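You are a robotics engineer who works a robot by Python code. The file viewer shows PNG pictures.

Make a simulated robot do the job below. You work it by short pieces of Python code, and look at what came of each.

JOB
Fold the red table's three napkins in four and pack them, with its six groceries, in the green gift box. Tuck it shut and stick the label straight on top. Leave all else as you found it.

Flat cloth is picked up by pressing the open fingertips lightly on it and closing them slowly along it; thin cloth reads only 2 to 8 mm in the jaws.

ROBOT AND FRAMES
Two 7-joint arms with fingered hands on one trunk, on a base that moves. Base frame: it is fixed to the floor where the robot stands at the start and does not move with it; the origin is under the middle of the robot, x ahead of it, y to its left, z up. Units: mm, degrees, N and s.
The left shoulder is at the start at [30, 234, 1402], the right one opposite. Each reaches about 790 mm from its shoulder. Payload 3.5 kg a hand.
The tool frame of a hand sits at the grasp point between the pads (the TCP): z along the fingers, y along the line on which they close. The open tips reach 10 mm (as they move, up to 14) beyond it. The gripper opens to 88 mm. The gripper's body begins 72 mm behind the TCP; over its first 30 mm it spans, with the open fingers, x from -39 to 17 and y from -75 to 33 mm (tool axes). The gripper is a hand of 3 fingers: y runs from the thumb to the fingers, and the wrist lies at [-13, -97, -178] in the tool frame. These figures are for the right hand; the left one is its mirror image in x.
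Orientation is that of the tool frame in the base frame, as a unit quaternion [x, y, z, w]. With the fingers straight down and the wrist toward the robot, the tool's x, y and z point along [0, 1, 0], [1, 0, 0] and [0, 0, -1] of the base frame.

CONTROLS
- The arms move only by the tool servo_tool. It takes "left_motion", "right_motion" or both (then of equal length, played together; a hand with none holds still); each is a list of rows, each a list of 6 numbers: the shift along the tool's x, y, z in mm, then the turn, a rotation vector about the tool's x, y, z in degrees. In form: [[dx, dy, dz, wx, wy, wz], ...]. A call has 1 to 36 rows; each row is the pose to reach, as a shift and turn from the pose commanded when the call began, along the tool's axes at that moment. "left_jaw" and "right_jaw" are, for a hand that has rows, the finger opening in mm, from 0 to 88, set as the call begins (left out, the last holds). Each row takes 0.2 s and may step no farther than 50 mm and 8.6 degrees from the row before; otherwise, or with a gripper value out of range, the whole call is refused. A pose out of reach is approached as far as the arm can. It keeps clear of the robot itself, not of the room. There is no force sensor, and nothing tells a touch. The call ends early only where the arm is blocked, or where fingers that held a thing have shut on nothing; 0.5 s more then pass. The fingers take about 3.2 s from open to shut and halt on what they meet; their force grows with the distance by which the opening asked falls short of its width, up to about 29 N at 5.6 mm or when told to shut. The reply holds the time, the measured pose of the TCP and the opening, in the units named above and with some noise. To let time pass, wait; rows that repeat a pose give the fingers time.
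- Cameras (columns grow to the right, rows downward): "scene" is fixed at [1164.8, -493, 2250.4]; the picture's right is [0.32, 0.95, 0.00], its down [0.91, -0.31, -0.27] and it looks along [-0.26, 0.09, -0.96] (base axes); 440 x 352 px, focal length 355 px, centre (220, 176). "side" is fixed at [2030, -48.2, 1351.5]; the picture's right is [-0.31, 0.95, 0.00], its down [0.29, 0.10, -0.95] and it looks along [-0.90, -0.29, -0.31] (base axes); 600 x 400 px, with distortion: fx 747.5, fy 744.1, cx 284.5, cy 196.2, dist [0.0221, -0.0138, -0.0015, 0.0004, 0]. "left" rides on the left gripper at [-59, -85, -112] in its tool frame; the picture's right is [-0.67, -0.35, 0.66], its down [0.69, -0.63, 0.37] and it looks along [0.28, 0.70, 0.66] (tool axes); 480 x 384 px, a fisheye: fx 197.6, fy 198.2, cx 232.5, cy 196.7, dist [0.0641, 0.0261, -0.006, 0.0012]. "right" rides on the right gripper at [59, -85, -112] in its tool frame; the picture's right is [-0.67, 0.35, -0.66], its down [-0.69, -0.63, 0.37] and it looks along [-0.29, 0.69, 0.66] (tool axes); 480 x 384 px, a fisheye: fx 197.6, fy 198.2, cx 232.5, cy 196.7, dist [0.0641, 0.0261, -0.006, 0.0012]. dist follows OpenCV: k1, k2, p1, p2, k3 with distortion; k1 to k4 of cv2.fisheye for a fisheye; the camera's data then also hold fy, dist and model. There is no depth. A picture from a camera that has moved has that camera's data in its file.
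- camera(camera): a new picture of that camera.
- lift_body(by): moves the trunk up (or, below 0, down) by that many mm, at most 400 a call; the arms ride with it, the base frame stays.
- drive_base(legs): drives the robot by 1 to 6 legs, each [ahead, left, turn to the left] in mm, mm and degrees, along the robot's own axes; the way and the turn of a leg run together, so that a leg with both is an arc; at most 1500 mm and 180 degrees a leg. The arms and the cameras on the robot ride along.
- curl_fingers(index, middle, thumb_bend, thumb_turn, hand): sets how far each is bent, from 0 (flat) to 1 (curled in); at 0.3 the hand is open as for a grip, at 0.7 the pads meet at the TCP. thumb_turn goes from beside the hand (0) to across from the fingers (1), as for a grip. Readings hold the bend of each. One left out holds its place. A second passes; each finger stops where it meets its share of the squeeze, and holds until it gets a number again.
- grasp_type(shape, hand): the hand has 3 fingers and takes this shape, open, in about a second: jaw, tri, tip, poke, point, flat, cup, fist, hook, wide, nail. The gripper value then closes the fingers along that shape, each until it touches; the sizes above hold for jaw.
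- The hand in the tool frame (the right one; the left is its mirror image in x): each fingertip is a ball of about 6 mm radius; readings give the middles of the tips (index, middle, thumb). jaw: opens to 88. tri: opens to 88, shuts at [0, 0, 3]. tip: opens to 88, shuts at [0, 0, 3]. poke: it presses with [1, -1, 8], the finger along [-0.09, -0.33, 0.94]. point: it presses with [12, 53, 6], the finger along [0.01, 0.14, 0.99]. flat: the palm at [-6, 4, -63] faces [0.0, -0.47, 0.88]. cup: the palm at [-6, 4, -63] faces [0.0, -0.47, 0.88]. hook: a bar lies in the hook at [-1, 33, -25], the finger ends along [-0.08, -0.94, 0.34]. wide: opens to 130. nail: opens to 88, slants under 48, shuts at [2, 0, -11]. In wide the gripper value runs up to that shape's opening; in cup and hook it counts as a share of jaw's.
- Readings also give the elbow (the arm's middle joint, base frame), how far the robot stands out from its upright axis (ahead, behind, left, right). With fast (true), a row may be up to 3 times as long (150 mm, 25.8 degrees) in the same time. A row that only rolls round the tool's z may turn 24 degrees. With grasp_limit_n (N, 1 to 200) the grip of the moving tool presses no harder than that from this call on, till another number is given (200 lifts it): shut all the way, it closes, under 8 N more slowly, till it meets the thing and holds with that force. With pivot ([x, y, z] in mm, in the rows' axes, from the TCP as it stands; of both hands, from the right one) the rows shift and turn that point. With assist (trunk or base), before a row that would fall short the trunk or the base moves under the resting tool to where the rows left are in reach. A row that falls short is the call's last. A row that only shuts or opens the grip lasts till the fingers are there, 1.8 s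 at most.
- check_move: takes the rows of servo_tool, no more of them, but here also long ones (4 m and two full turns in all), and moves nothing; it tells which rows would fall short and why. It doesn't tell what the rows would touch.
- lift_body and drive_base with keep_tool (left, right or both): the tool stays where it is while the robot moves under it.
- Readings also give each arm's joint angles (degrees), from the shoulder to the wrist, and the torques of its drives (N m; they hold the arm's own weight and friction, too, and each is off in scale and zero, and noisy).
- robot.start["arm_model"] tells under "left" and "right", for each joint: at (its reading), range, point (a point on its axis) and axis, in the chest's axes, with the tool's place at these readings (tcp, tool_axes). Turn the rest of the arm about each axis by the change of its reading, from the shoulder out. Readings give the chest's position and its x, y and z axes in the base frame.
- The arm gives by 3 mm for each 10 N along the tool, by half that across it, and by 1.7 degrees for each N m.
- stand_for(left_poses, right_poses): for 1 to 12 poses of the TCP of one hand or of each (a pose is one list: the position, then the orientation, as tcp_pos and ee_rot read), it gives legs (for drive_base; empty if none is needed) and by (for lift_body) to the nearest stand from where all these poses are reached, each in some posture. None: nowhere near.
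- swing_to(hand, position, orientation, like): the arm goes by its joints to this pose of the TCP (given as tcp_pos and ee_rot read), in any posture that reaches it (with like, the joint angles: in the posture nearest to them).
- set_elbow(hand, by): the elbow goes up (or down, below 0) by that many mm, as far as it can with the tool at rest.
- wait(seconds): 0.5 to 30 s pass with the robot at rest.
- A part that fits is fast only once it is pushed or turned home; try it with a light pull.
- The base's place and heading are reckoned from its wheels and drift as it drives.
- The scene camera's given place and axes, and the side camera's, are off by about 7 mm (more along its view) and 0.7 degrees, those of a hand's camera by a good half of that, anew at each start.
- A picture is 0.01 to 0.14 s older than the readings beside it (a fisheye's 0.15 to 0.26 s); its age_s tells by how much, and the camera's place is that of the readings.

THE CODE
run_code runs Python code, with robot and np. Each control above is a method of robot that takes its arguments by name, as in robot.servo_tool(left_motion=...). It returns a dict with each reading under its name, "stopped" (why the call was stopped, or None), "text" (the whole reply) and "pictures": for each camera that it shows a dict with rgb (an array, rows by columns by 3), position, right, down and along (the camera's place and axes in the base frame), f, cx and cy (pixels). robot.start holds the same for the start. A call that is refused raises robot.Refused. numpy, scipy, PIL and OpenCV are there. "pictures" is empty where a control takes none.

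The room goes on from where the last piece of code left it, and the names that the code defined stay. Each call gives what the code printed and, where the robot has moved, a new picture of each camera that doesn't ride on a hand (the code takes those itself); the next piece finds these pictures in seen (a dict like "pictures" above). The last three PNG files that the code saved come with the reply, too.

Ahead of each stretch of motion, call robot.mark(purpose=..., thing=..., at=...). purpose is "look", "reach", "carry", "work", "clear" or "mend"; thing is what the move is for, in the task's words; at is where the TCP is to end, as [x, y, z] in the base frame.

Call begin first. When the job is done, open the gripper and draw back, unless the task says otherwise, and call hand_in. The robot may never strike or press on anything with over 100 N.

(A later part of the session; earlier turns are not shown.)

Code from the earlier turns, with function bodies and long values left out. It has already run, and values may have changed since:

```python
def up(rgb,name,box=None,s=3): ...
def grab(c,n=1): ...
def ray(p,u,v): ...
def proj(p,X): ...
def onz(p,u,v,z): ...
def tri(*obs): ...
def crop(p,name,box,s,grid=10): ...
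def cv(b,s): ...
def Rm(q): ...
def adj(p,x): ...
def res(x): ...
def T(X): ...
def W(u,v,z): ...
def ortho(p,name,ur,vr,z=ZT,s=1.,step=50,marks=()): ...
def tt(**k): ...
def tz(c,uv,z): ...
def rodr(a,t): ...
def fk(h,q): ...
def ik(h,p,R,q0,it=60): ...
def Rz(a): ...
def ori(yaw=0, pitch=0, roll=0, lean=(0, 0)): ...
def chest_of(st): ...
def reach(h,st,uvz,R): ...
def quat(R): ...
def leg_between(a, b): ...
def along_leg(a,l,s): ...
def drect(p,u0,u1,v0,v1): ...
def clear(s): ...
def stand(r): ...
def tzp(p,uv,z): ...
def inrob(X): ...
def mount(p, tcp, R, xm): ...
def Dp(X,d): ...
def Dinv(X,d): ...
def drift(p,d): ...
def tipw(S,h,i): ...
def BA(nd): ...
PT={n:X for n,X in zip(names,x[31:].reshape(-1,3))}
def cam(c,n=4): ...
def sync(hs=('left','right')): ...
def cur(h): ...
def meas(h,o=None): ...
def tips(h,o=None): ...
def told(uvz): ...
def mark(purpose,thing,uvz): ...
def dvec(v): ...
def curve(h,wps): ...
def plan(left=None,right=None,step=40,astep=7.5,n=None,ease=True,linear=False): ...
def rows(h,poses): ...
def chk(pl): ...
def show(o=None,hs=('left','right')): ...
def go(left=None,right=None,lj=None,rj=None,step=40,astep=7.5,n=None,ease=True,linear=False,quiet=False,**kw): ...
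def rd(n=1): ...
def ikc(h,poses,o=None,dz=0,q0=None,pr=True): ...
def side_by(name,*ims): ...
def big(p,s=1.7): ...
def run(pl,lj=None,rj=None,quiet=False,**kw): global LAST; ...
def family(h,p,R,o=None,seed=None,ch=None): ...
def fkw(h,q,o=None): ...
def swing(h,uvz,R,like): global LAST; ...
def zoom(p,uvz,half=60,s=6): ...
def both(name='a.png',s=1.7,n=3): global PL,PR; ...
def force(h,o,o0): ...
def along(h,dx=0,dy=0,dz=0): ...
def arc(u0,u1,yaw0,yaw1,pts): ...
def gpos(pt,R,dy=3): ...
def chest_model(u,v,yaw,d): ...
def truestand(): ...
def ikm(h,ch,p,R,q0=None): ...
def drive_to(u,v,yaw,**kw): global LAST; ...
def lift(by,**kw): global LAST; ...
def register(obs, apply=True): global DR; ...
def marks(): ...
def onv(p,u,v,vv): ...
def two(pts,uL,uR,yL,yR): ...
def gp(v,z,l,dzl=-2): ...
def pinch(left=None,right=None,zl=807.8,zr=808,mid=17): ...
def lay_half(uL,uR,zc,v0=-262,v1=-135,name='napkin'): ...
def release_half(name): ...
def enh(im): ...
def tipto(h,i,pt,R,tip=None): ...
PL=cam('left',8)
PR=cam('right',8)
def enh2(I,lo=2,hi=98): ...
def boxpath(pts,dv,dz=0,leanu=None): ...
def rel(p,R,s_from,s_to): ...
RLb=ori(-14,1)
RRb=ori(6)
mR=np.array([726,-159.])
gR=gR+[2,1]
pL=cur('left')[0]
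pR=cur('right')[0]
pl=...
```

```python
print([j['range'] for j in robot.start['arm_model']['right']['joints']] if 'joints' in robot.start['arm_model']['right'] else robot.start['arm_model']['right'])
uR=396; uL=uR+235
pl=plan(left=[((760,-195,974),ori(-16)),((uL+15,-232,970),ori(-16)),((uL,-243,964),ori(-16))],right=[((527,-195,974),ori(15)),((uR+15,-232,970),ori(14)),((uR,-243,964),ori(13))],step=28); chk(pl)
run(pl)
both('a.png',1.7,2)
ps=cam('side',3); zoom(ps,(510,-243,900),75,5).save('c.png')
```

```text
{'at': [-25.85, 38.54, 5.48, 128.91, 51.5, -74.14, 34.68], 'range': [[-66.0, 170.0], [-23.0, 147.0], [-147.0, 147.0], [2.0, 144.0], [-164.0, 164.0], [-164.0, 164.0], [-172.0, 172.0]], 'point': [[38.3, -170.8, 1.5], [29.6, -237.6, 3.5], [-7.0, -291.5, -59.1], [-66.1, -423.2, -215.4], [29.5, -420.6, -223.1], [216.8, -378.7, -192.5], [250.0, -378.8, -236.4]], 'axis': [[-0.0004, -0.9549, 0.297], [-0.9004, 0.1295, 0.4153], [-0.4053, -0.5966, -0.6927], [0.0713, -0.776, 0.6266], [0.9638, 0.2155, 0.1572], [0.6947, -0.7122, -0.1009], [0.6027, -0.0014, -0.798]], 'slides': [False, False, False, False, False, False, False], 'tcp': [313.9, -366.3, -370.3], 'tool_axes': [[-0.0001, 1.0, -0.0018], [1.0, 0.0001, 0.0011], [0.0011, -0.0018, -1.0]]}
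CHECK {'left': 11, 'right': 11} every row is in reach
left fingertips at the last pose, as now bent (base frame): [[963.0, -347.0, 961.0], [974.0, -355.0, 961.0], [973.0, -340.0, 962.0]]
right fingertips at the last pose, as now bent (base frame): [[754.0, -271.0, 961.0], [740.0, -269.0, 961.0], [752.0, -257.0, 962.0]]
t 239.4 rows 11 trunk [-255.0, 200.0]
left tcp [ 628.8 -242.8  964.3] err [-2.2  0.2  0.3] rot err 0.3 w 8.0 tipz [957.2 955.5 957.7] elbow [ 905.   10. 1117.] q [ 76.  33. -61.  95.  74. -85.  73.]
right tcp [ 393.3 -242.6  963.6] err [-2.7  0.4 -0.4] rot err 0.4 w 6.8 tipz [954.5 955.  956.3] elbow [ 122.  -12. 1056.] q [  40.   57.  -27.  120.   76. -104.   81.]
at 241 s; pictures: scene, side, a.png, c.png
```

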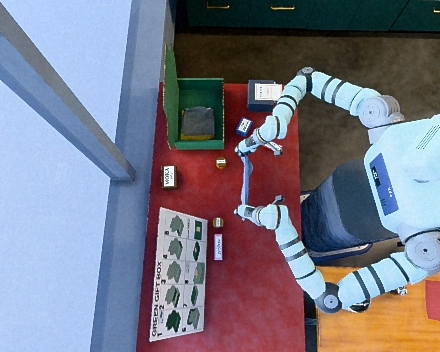

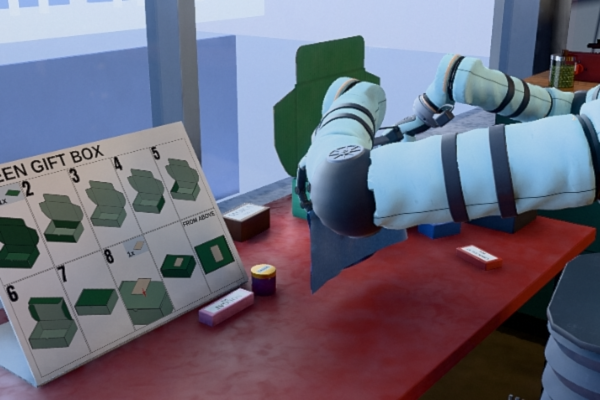

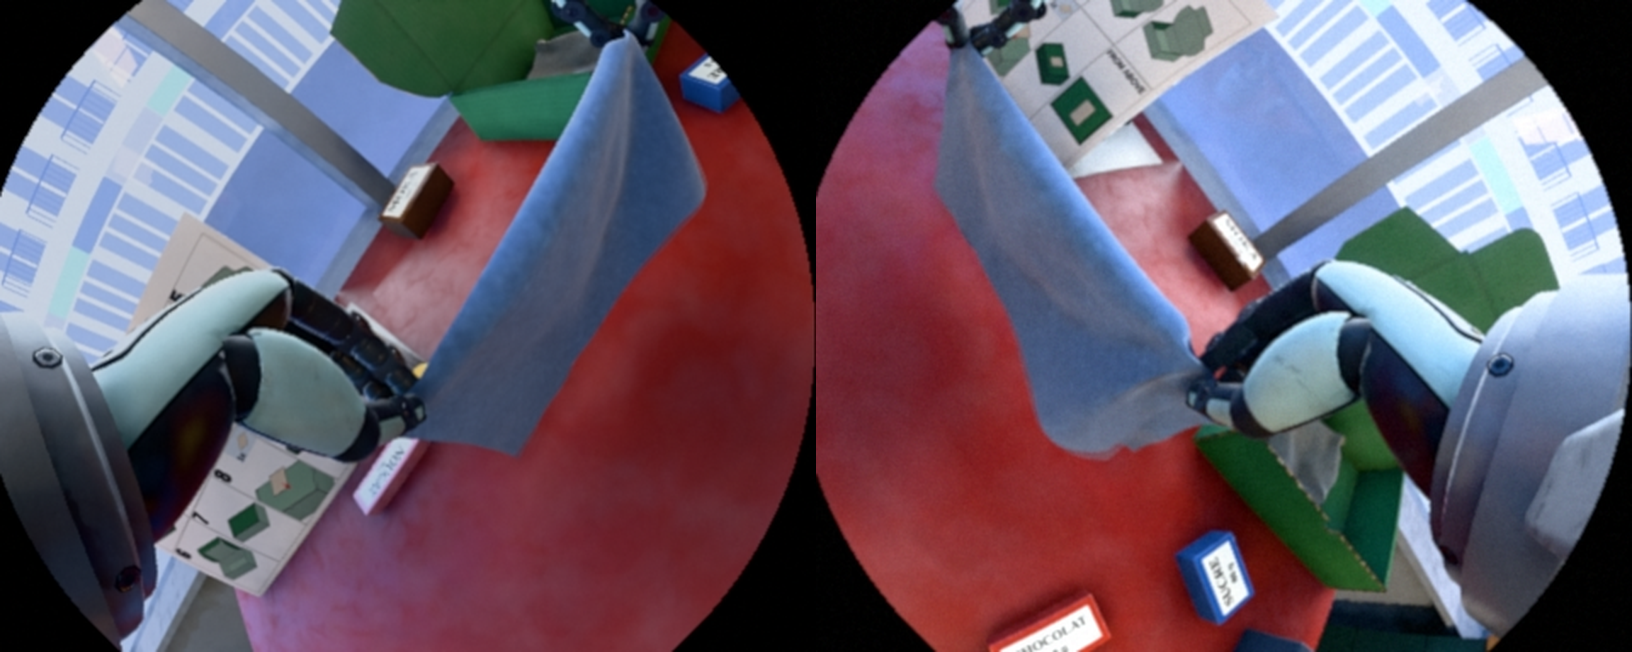

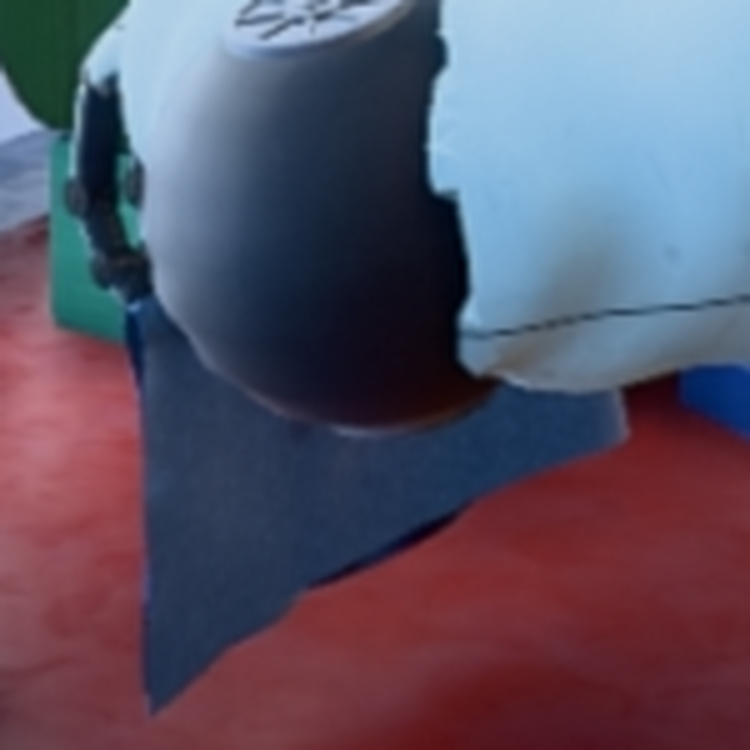

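```python
def px(X,Y,s=1.7): return (X/s-.5,Y/s-.5)
try:
    print(T(tri([(PL,px(517,455)),(PR,px(121,190))])), T(tri([(PL,px(704,200)),(PR,px(255,453))])))
except Exception as e: print(e)
```

```text
not enough values to unpack (expected 3, got 2)
at 241 s; pictures: none, as the robot has not moved
```

```python
def TR(*o):
    X,e=tri(*[(p,X/s-.5,Y/s-.5) for p,X,Y,s in o]); return np.round(T(X),1),e
print(TR((PL,517,455,1.7),(PR,121,190,1.7)),TR((PL,704,200,1.7),(PR,255,453,1.7)))
pl=lay_half(uL,uR,930,v0=-258,v1=-128,name='blue napkin')
print(np.round([p for p,R in pl['right']]))
```

```text
(array([ 640.8, -244.4,  815.2]), [2.3, 2.3]) (array([ 392.9, -213.2,  826.2]), [3.1, 3.1])
CHECK {'left': 13, 'right': 13} every row is in reach
left fingertips at the last pose, as now bent (base frame): [[1003.0, -239.0, 817.0], [1013.0, -248.0, 818.0], [1013.0, -233.0, 815.0]]
right fingertips at the last pose, as now bent (base frame): [[796.0, -163.0, 816.0], [782.0, -163.0, 817.0], [792.0, -150.0, 815.0]]
[[ 396. -250.  958.]
 [ 396. -258.  941.]
 [ 396. -252.  927.]
 [ 396. -237.  914.]
 [ 396. -224.  902.]
 [ 396. -211.  890.]
 [ 396. -198.  878.]
 [ 396. -185.  866.]
 [ 396. -172.  854.]
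 [ 396. -159.  842.]
 [ 396. -145.  831.]
 [ 396. -134.  822.]
 [ 396. -128.  818.]]
at 241 s; pictures: scene, side
```

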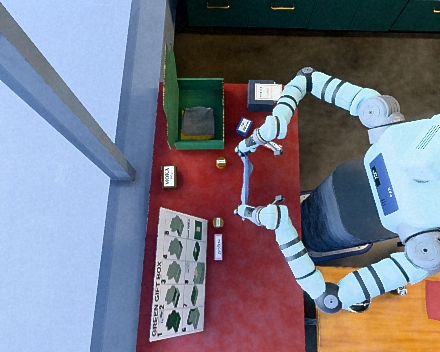

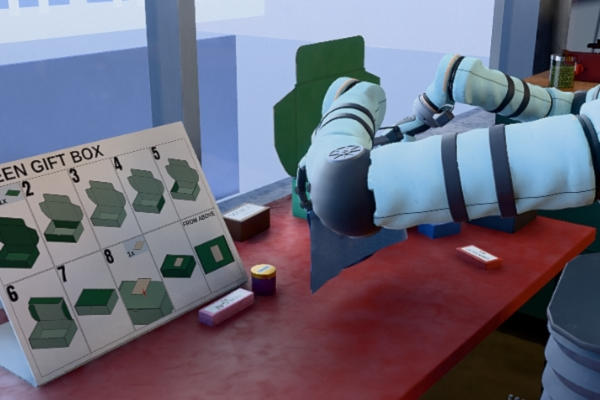

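```python
P_=[(-256,962,0),(-257,952,0),(-225,925,4),(-150,858,10),(-112,828,15),(-100,818,17)]
pl=plan(left=[((uL,v,z),ori(-16-l/4,lean=(l,0))) for v,z,l in P_],right=[((uR,v,z),ori(13+l/4,lean=(l,0))) for v,z,l in P_],step=17); chk(pl)
run(pl)
both('a.png',1.7,2)
side_by('b.png',ortho(PL,None,(330,680),(-300,-50),z=805,s=2.2),ortho(PR,None,(330,680),(-300,-50),z=805,s=2.2))
```

```text
CHECK {'left': 15, 'right': 15} every row is in reach
left fingertips at the last pose, as now bent (base frame): [[1013.0, -213.0, 817.0], [1023.0, -222.0, 818.0], [1023.0, -207.0, 815.0]]
right fingertips at the last pose, as now bent (base frame): [[805.0, -137.0, 816.0], [791.0, -136.0, 817.0], [802.0, -124.0, 815.0]]
t 244.0 rows 15 trunk [-255.0, 200.0]
left tcp [630.  -99.9 817.7] err [-1.   0.1 -0.3] rot err 0.3 w 8.0 tipz [812.1 811.9 810.3] elbow [948. 121. 987.] q [ 44.  38. -74. 120.  18. -80.  88.]
right tcp [394.7 -99.6 817.7] err [-1.3  0.4 -0.3] rot err 0.2 w 6.8 tipz [810.5 812.6 809. ] elbow [ 89. 149. 972.] q [  3.  52. -42. 136.   8. -79.  83.]
at 244 s; pictures: scene, side, a.png, b.png
```

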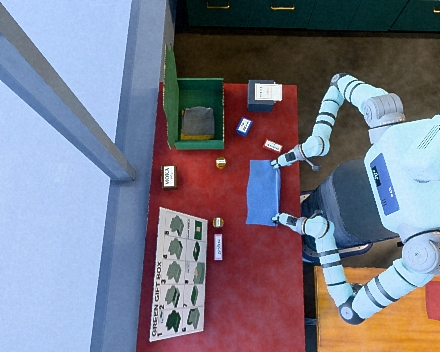

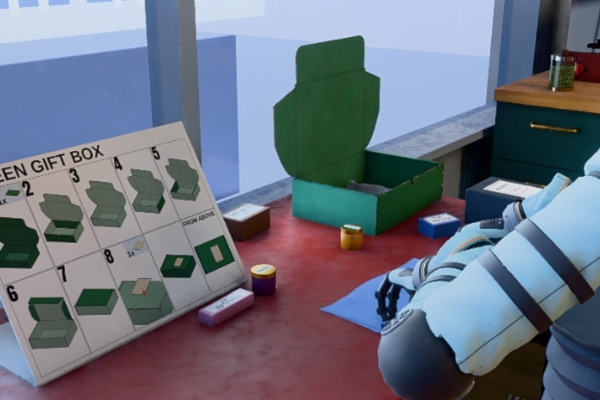

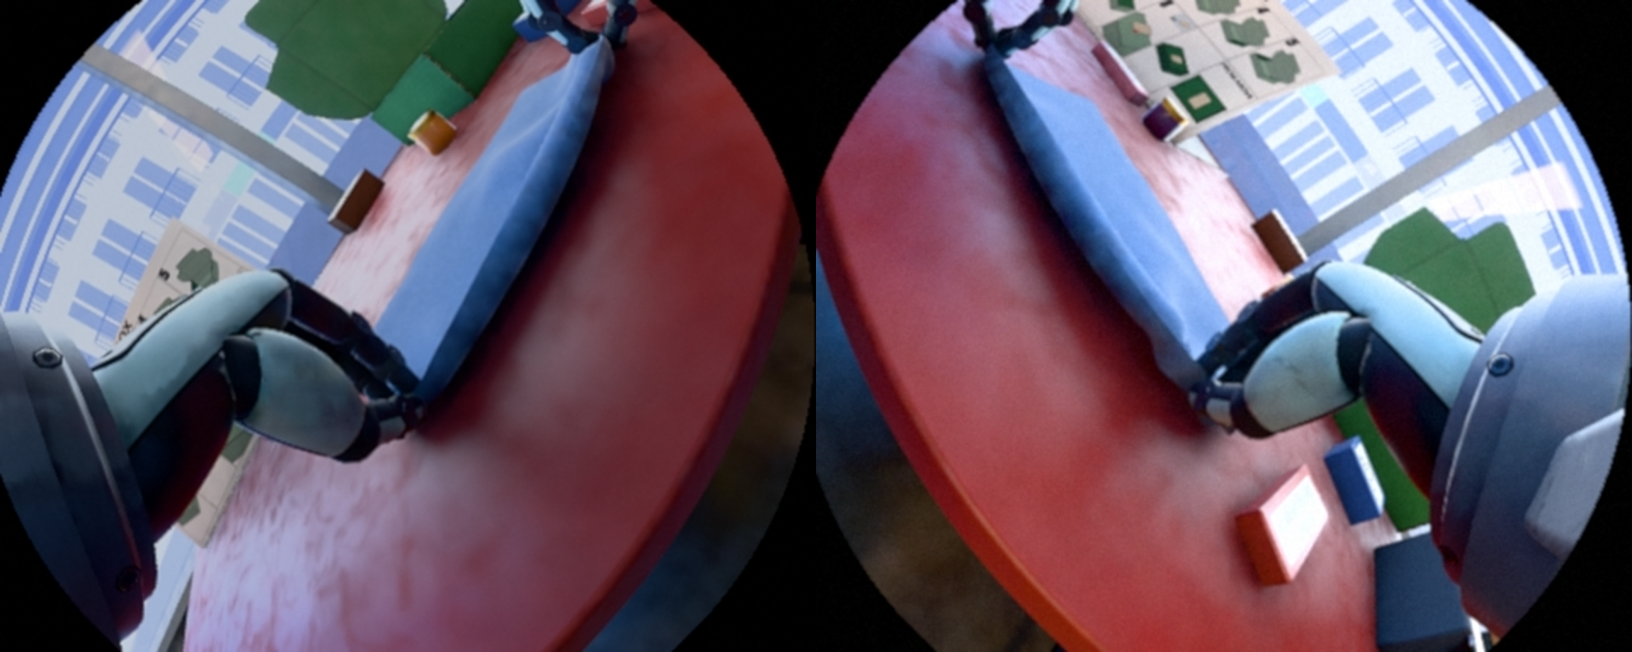

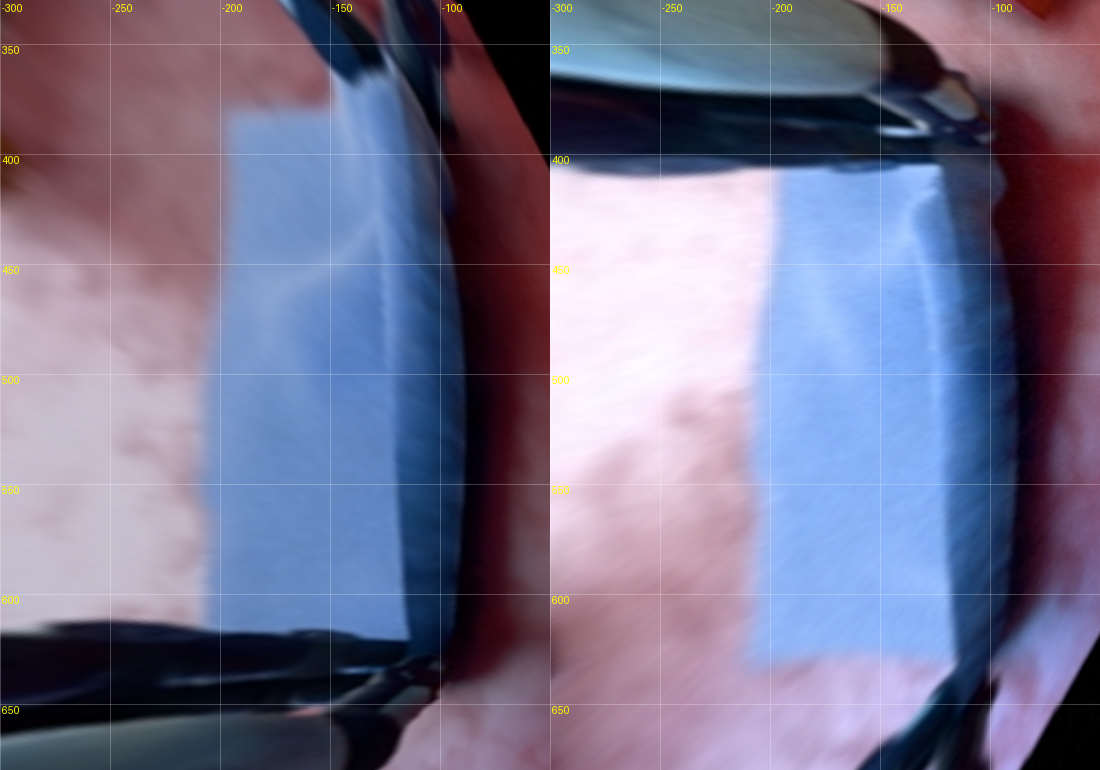

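```python
mark('clear','blue napkin',(430,-190,900))
go(left=[((uL,-86,817),ori(-20,lean=(11,0)))],right=[((uR,-86,816.5),ori(17,lean=(11,0)))],n=4,lj=28,rj=28,ease=False)
pl=plan(left=[((uL,-66,817),ori(-22,lean=(4,0))),((uL+2,-56,830),ori(-26)),((uL-8,-75,875),ori(-42)),((590,-105,895),ori(-62))],right=[((uR,-66,816.5),ori(19,lean=(4,0))),((uR-2,-56,830),ori(24)),((uR+4,-90,875),ori(42)),((425,-165,895),ori(64))],step=24); chk(pl)
run(pl)
both('a.png',1.7,3)
side_by('b.png',ortho(PL,None,(330,680),(-280,-30),z=805,s=2.2),ortho(PR,None,(330,680),(-280,-30),z=805,s=2.2))
```

```text
t 246.0 rows 4 trunk [-255.0, 200.0]
left tcp [631.1 -86.1 816.3] err [ 0.1 -0.1 -0.7] rot err 0.2 w 27.4 tipz [809.6 811.4 803.6] elbow [951. 117. 993.] q [ 45.  38. -74. 122.  27. -82.  88.]
right tcp [396.1 -85.6 815.5] err [ 0.1  0.4 -1. ] rot err 0.2 w 27.7 tipz [810.2 810.  803.8] elbow [ 91. 148. 971.] q [  3.  51. -41. 138.  16. -84.  82.]
CHECK {'left': 9, 'right': 9} every row is in reach
left fingertips at the last pose, as now bent (base frame): [[960.0, -199.0, 890.0], [962.0, -212.0, 891.0], [1002.0, -198.0, 891.0]]
right fingertips at the last pose, as now bent (base frame): [[822.0, -210.0, 892.0], [812.0, -220.0, 892.0], [791.0, -184.0, 892.0]]
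t 248.4 rows 9 trunk [-255.0, 200.0]
left tcp [ 590.2 -104.7  894.1] err [ 0.2  0.3 -0.9] rot err 0.2 w 27.4 tipz [884.1 884.7 885.3] elbow [ 947.   38. 1105.] q [ 71.  42. -74. 113.  78. -58.  31.]
right tcp [ 425.1 -165.   894.7] err [ 0.1  0.  -0.3] rot err 0.3 w 27.7 tipz [886.  885.  886.9] elbow [  85.   14. 1082.] q [ 37.  67. -41. 121.  86. -63.  18.]
at 248 s; pictures: scene, side, a.png, b.png
```

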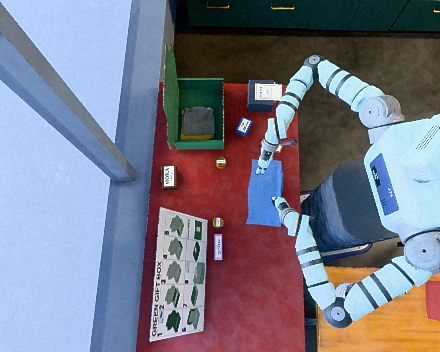

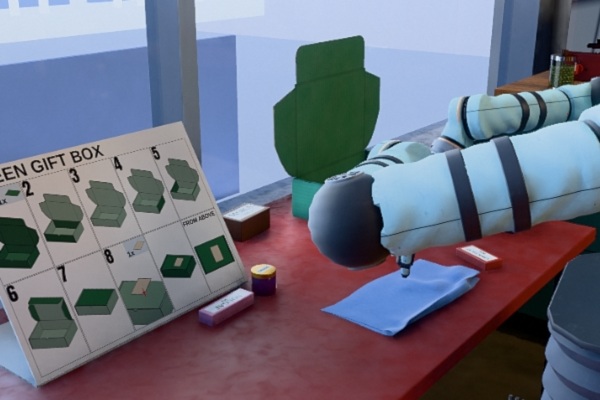

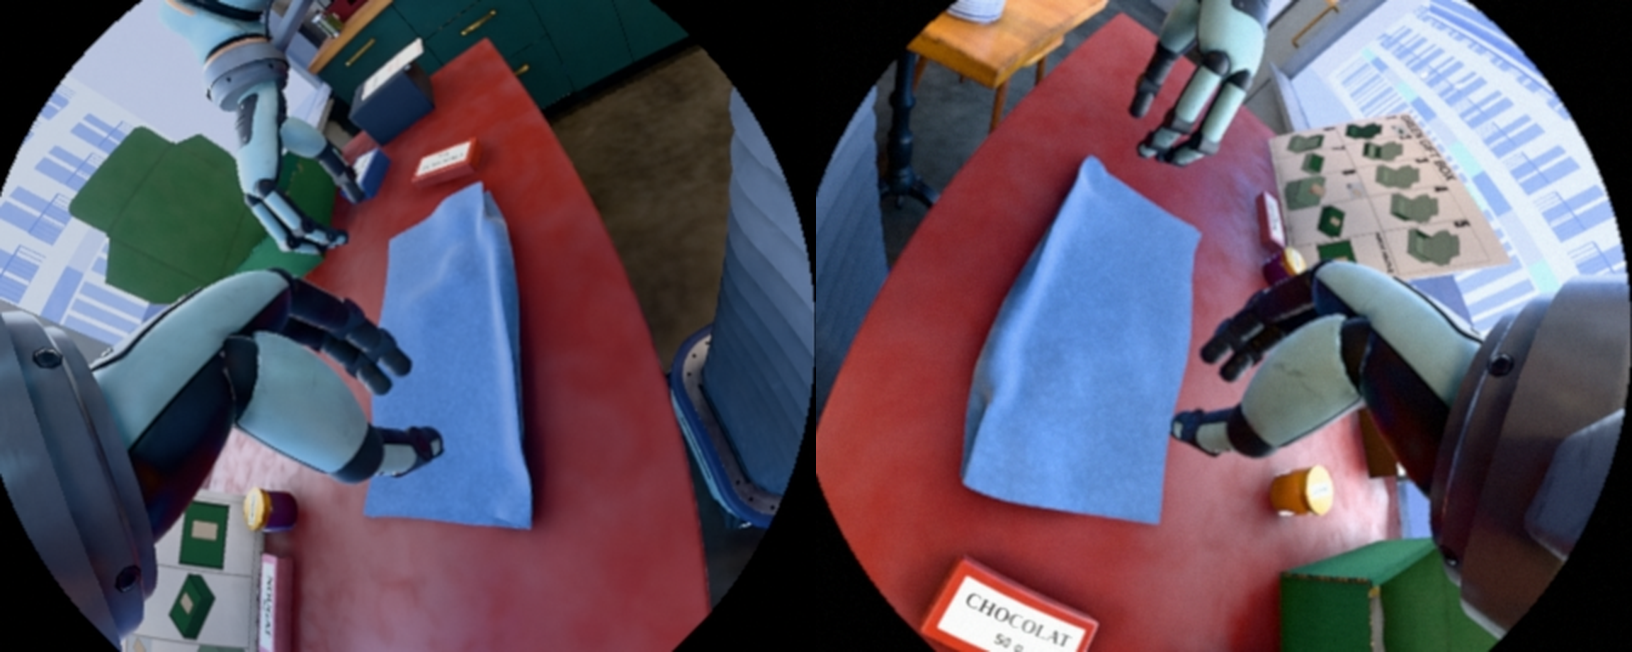

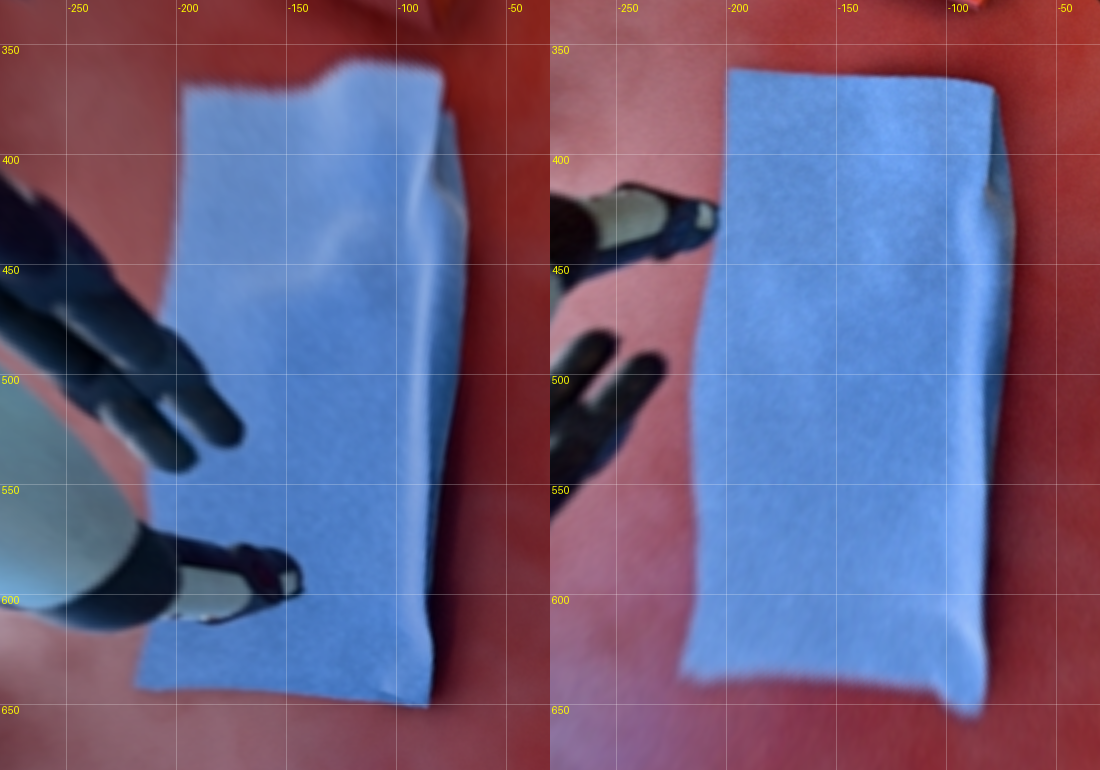

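```python
RR=ori(87); RL=ori(-92,1.5)
pf=np.array([501.5,-195.]); pn=np.array([506.5,-100.])
mark('reach','blue napkin',(*pf,808))
gL=gpos((*pn,0),RL)[:2]; gR=gpos((*pf,0),RR)[:2]
pl=plan(left=[((530,-101,868),ori(-84,1)),((*gL,830),RL)],right=[((484,-190,868),ori(81)),((*gR,830),RR)],step=30); chk(pl)
run(pl,lj=39,rj=39)
print(tips('left'),tips('right'))
both('a.png',1.7,2)
side_by('b.png',ortho(PL,None,(330,680),(-280,-30),z=805,s=2.2,marks=marks()),ortho(PR,None,(330,680),(-280,-30),z=805,s=2.2,marks=marks()))
```

```text
CHECK {'left': 6, 'right': 6} every row is in reach
left fingertips at the last pose, as now bent (base frame): [[885.0, -154.0, 826.0], [880.0, -167.0, 827.0], [921.0, -174.0, 826.0]]
right fingertips at the last pose, as now bent (base frame): [[889.0, -259.0, 827.0], [884.0, -272.0, 827.0], [850.0, -247.0, 828.0]]
t 250.1 rows 6 trunk [-255.0, 200.0]
left tcp [503.7 -99.6 828.9] err [ 0.2  0.3 -1.1] rot err 0.3 w 37.2 tipz [819.5 820.2 818.7] elbow [ 857.   12. 1060.] q [ 69.  22. -77.  88. 100. -55. -17.]
right tcp [ 504.6 -195.1  828.8] err [ 0.1  0.  -1.2] rot err 0.2 w 37.6 tipz [818.9 820.3 821. ] elbow [ 173.  -33. 1029.] q [ 46.  47. -49.  96.  97. -66. -15.]
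[[ 479.11366006  -94.04208813  825.46235527]
 [ 478.30901062 -107.02503757  826.23408274]
 [ 529.5468621   -99.88267165  824.72770151]] [[ 530.14826908 -191.81908808  824.8728117 ]
 [ 529.20055625 -207.39142655  826.2635363 ]
 [ 478.57386256 -193.53271963  827.0278196 ]]
at 250 s; pictures: scene, side, a.png, b.png
```

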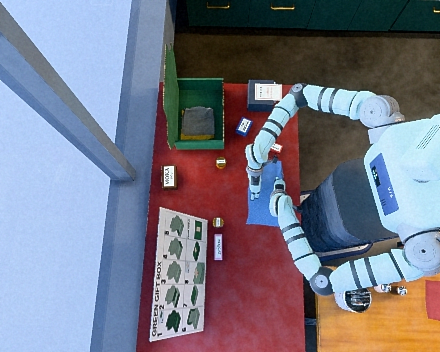

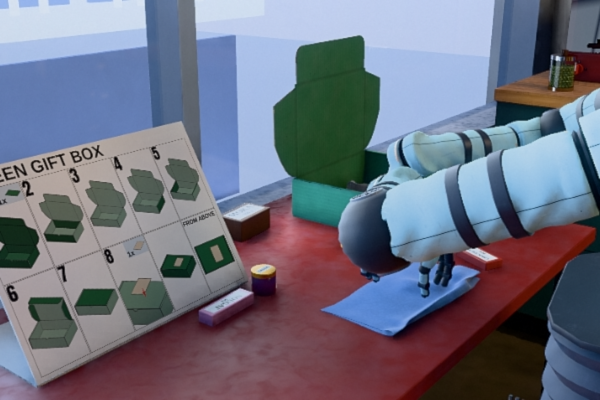

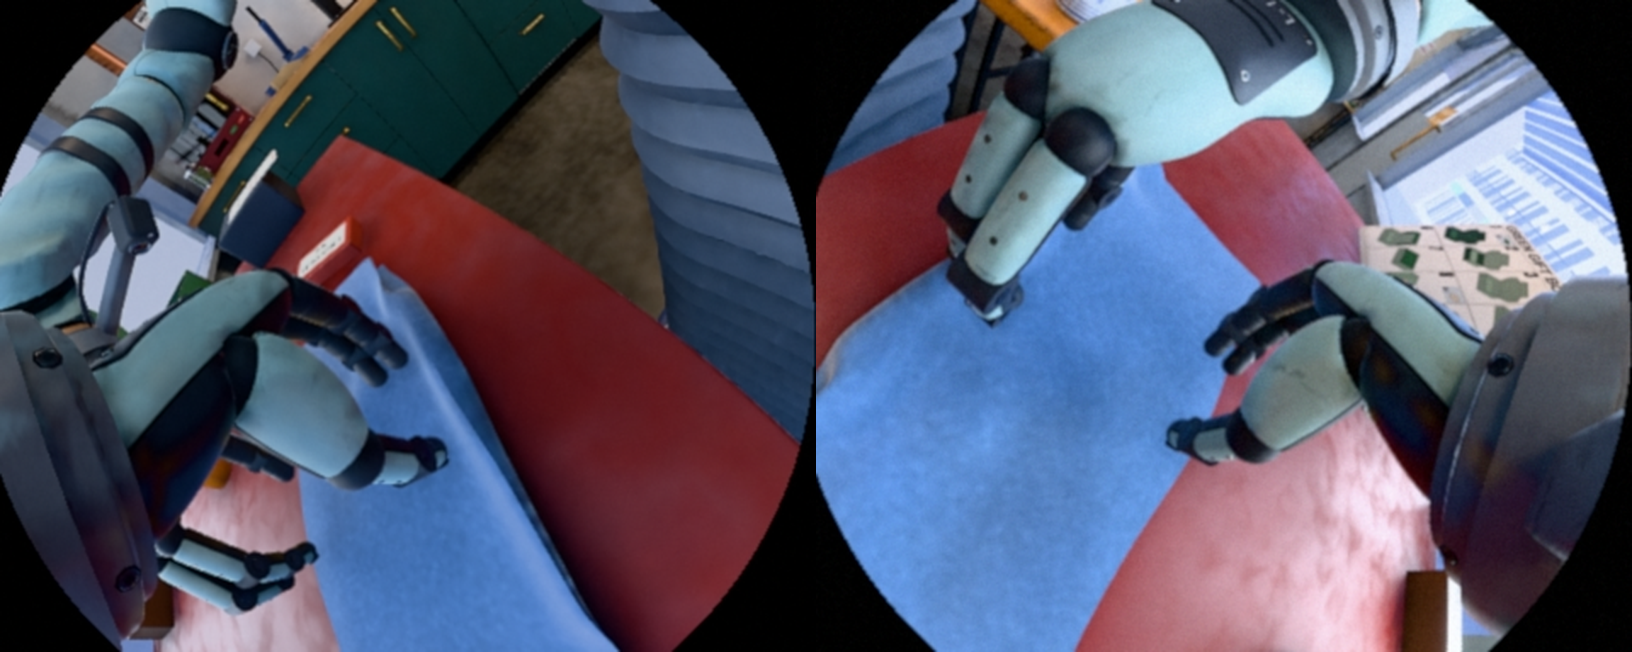

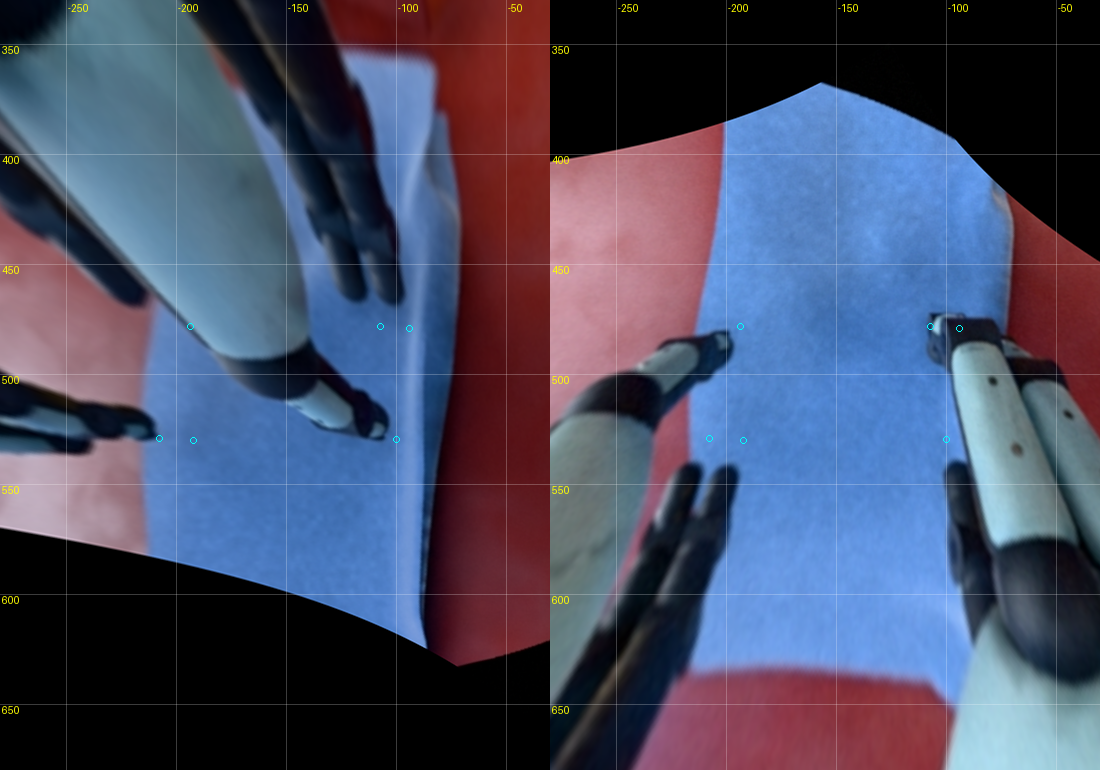

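```python
gL=gL+[0,-3]; gR=gR+[0,5]
pinch(left=(gL,RL),right=(gR,RR),zl=808.6,zr=808.8)
both('a.png',1.7,2)
```

```text
t 251.1 rows 3 trunk [-255.0, 200.0]
left tcp [ 503.7 -102.6  810.4] err [0.2 0.3 1.8] rot err 0.4 w 37.6 tipz [800.9 801.7 801.9] elbow [ 851.   16. 1049.] q [ 68.  20. -77.  85. 100. -55. -20.]
right tcp [ 504.8 -189.6  810.6] err [0.3 0.5 1.8] rot err 0.4 w 38.0 tipz [801.9 802.2 801.8] elbow [ 175.  -27. 1019.] q [ 44.  46. -49.  95.  95. -64. -17.]
 mid left 13.7 [[-4.6, 4.7, 1.2], [8.6, 7.5, 1.0], [0.2, -8.3, 0.1]]
 mid right 15.6 [[5.5, 8.8, 1.4], [-8.8, 10.6, 1.0], [1.3, -5.0, -0.9]]
 end left 7.2 [[-4.8, 3.5, 1.3], [9.1, 5.7, 2.5], [0.2, -8.4, 1.1]]
 end right 11.8 [[5.1, 7.8, 1.9], [-10.7, 10.4, 1.9], [0.7, -4.3, -0.6]]
at 253 s; pictures: scene, side, a.png
```

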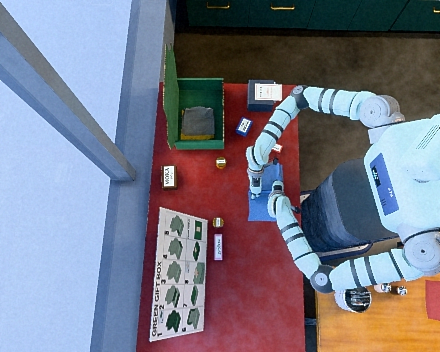

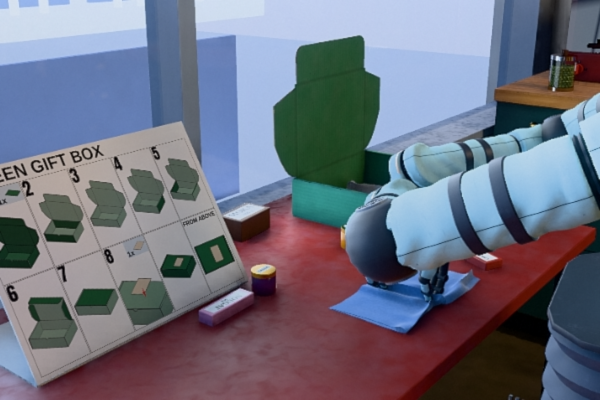

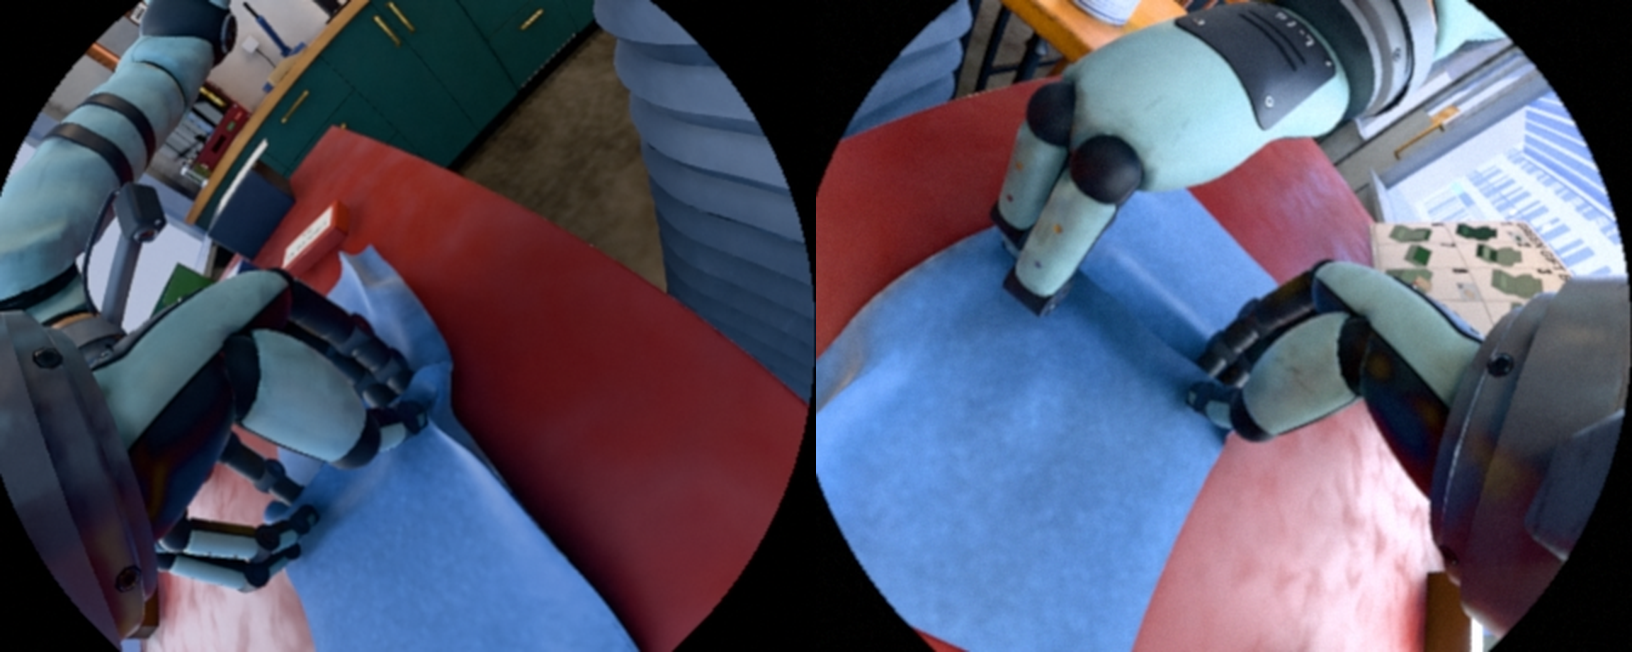

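```python
SBOX=(300,228,3)
eL=rel((268,-178,1036),ori(-89),SBOX,truestand()); eR=rel((270.5,-265,1036),ori(91),SBOX,truestand()); print(eL[0],eR[0])
mark('work','fold the blue napkin in four',eR[0])
pl=plan(left=[((*gL,845),RL),((gL[0]+6,gL[1]-1,930),ori(-88,1)),eL],right=[((*gR,845),RR),((gR[0]+11,gR[1]-1,930),ori(91)),eR],step=28); chk(pl)
print(np.round([np.linalg.norm(a[0]-b[0]) for a,b in zip(pl['left'],pl['right'])]))
run(pl)
both('a.png',1.7,2)
ps=cam('side',3); zoom(ps,(*(eL[0][:2]+eR[0][:2])/2,965),60,6).save('c.png')
```

```text
[ 557.56814725 -114.68032925 1036.        ] [ 572.01546559 -200.50879185 1036.        ]
CHECK {'left': 10, 'right': 10} every row is in reach
left fingertips at the last pose, as now bent (base frame): [[944.0, -193.0, 1033.0], [939.0, -207.0, 1033.0], [955.0, -200.0, 1034.0]]
right fingertips at the last pose, as now bent (base frame): [[939.0, -280.0, 1034.0], [938.0, -295.0, 1034.0], [925.0, -282.0, 1036.0]]
[87. 87. 87. 87. 87. 88. 87. 87. 87. 87.]
t 255.9 rows 10 trunk [-255.0, 200.0]
left tcp [ 557.8 -114.7 1035.5] err [ 0.2  0.  -0.5] rot err 0.2 w 3.0 tipz [1027.1 1027.7 1026.7] elbow [ 918.    6. 1198.] q [ 90.  41. -68. 106. 116. -67.   8.]
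right tcp [ 572.  -200.6 1035.9] err [ 0.  -0.1 -0.1] rot err 0.1 w 7.6 tipz [1028.  1026.3 1028.9] elbow [ 227. -101. 1145.] q [ 74.  47. -49.  94. 124. -86.  -4.]
at 257 s; pictures: scene, side, a.png, c.png
```

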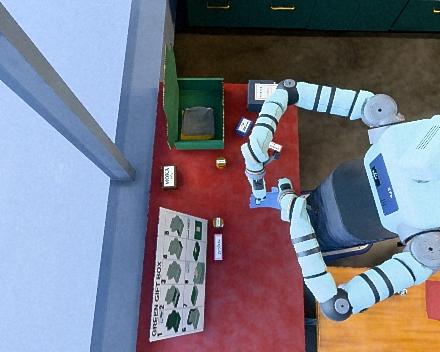

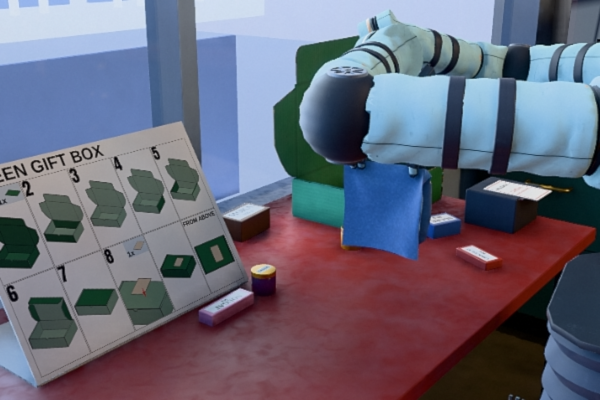

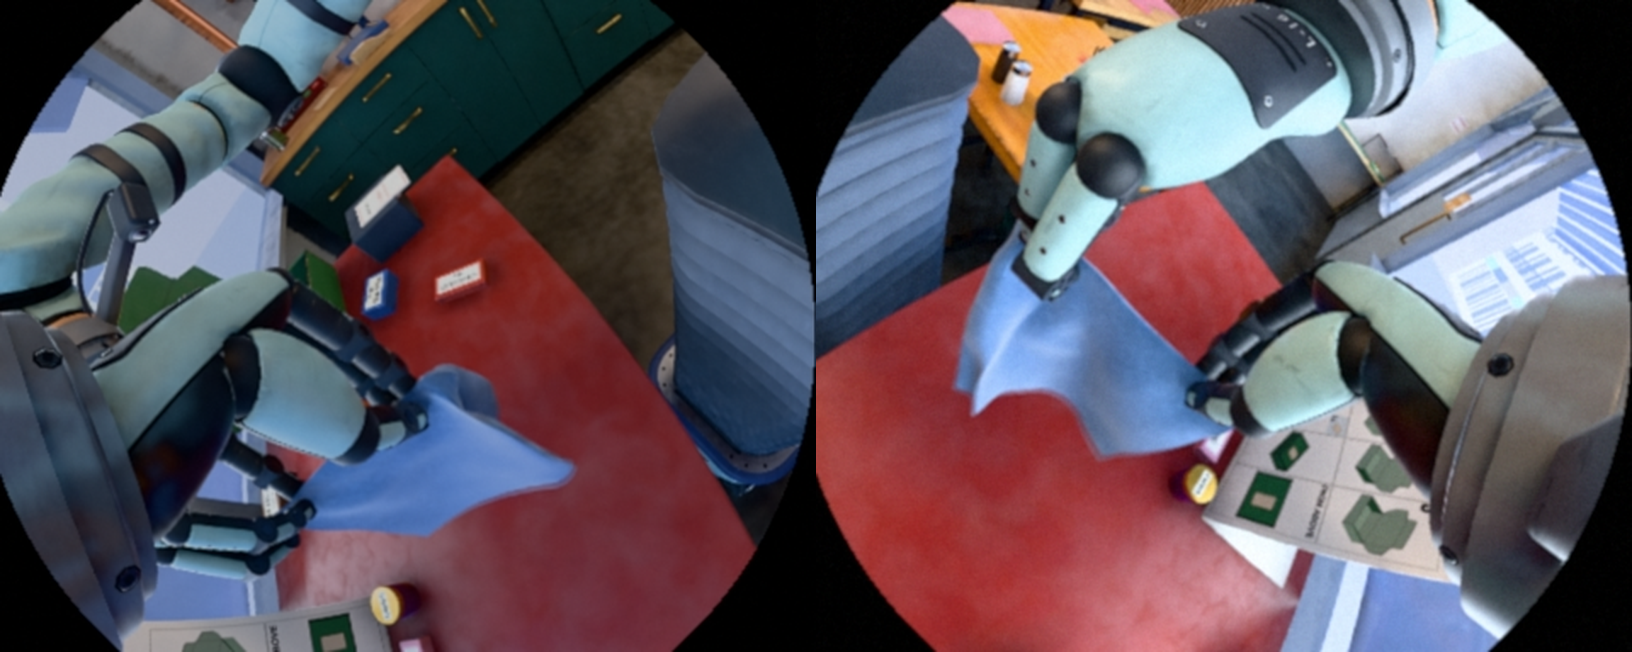

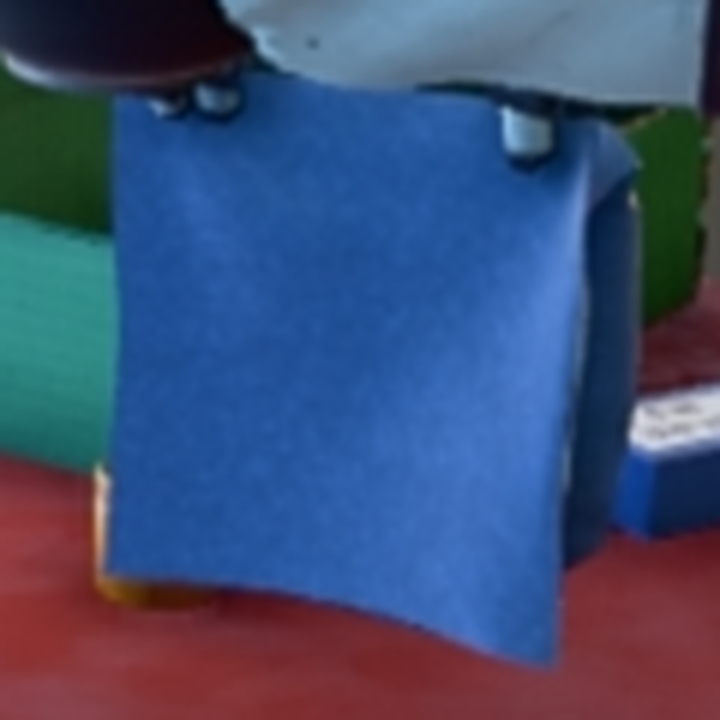

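```python
print(TR((PL,574,468,1.7),(PR,1,1,1.7)) if False else '')
mark('carry','blue napkin',(163,-485,848))
drive_to(300,230,3)
lift(-133,keep_tool='both')
both('a.png',1.7,2)
for n in ['TC1','L1','L2','L3','L4','D1','boxFFt','boxFNt','boxBFt','boxBFb']: print(n,np.round((proj(PL,PT[n])+.5)*1.7))
for n in ['boxFFt','boxBFt','boxFFb','cardT','cardB']: print(n,np.round((proj(PR,PT[n])+.5)*1.7+[816,0]))
```

```text
leg [  33. -239.   -8.] None {} t 259.5 stand [300.2 230.3   3.4]
left tcp [ 268.8 -176.3 1035.1] err [0. 0. 0.] rot err 0.0 w 3.0 tipz [1026.7 1027.3 1026.3] elbow [ 643. -106. 1198.] q [ 90.  40. -68. 106. 116. -67.   8.]
right tcp [ 271.2 -263.2 1035.5] err [0. 0. 0.] rot err 0.0 w 7.6 tipz [1027.6 1025.9 1028.5] elbow [ -55. -118. 1144.] q [ 74.  47. -49.  94. 124. -86.  -4.]
None {} t 262.4 [-122.0, 333.0] chest [ 305.  169. 1036.] pitch 16.8
left tcp [ 269.9 -175.2 1036.1] err [0. 0. 0.] rot err 0.0 w 3.0 tipz [1027.7 1028.3 1027.3] elbow [ 642. -146. 1139.] q [116.  48. -59. 109. 135. -79.  22.]
right tcp [ 272.2 -261.9 1036.6] err [0. 0. 0.] rot err 0.0 w 7.6 tipz [1028.7 1027.  1029.6] elbow [ -58. -170. 1084.] q [101.  57. -45. 100. 142. -97.  13.]
TC1 [525. 208.]
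L1 [408. 297.]
L2 [433. 337.]
L3 [511. 263.]
L4 [474. 231.]
D1 [424. 367.]
boxFFt [411. 577.]
boxFNt [331. 358.]
boxBFt [295. 635.]
boxBFb [346. 622.]
boxFFt [1168.  443.]
boxBFt [1295.  530.]
boxFFb [1127.  450.]
cardT [1428.  323.]
cardB [1246.  322.]
at 263 s; pictures: scene, side, a.png
```

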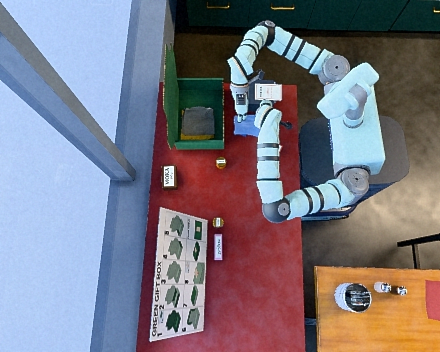

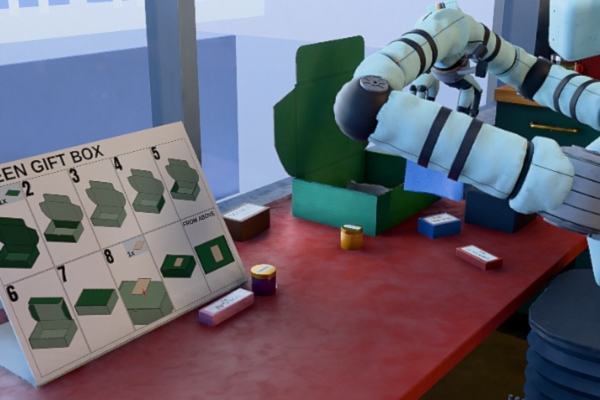

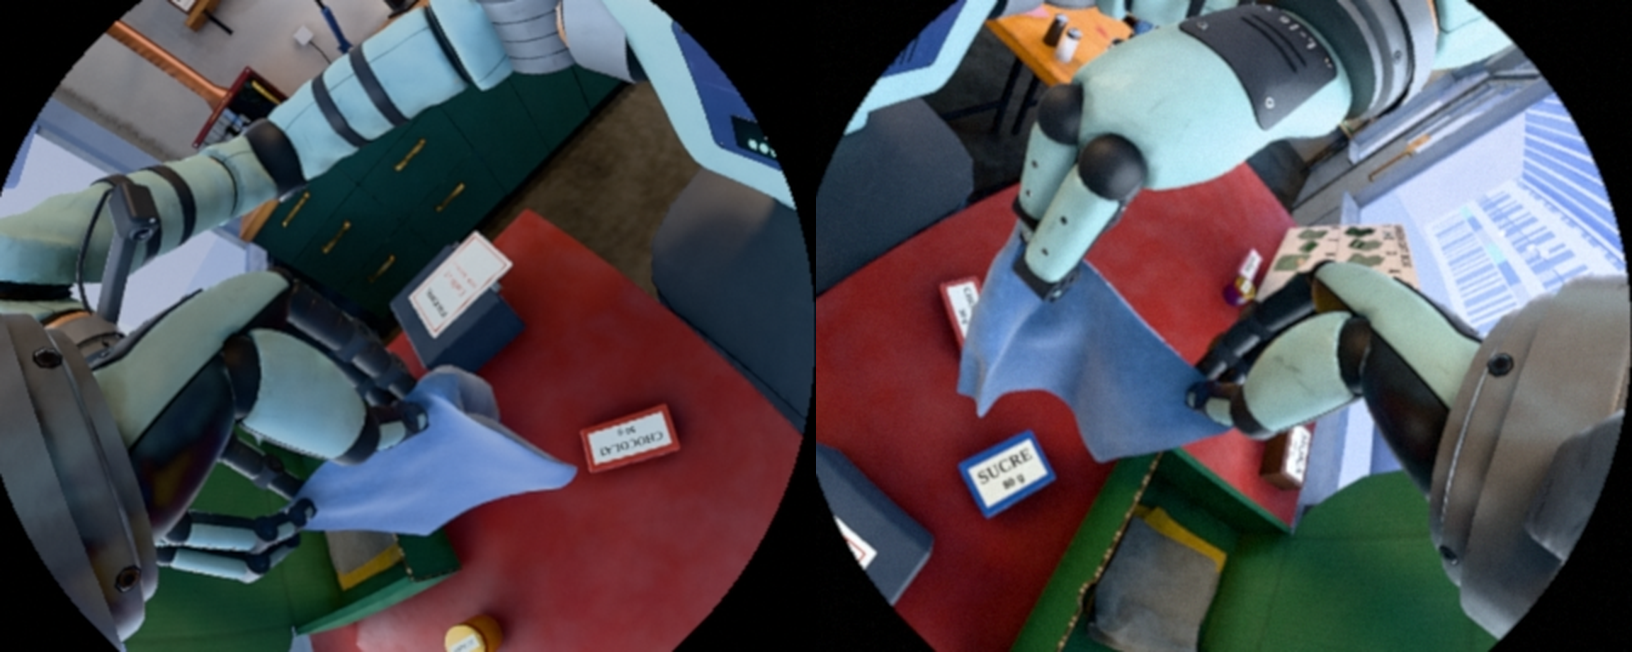

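```python
register([(PL,'TC1',526,208,1.7),(PL,'L1',409,298,1.7),(PL,'L2',434,338,1.7),(PL,'L3',512,264,1.7),(PL,'L4',475,231,1.7),(PL,'boxFFt',413,579,1.7),(PR,'boxBFt',1294-816,531,1.7)])
ps2=cam('side',3)
for z in (870,885,900): 
    for u in (565,585,605): print(z,u,np.round(proj(ps,W(u,-95,z))),end=' ')
    print()
print(TR((PL,430,535,1.7),(PR,1105-816,462,1.7)))
```

```text
drift [ 8.86  0.34 -0.1 ] -> [ 7.2   1.19 -0.04] res [-0.   0.3 -0.3 -0.5 -0.1 -0.   0.3 -0.1  0.2  0.1 -0.8 -0.5  0.6 -1.4
  0.2]
870 565 [418. 277.] 870 585 [412. 281.] 870 605 [405. 285.] 
885 565 [419. 268.] 885 585 [412. 272.] 885 605 [406. 276.] 
900 565 [420. 259.] 900 585 [413. 263.] 900 605 [406. 267.] 
(array([ 278.3, -304.4,  853.7]), [8.2, 8.2])
at 263 s; pictures: none, as the robot has not moved
```

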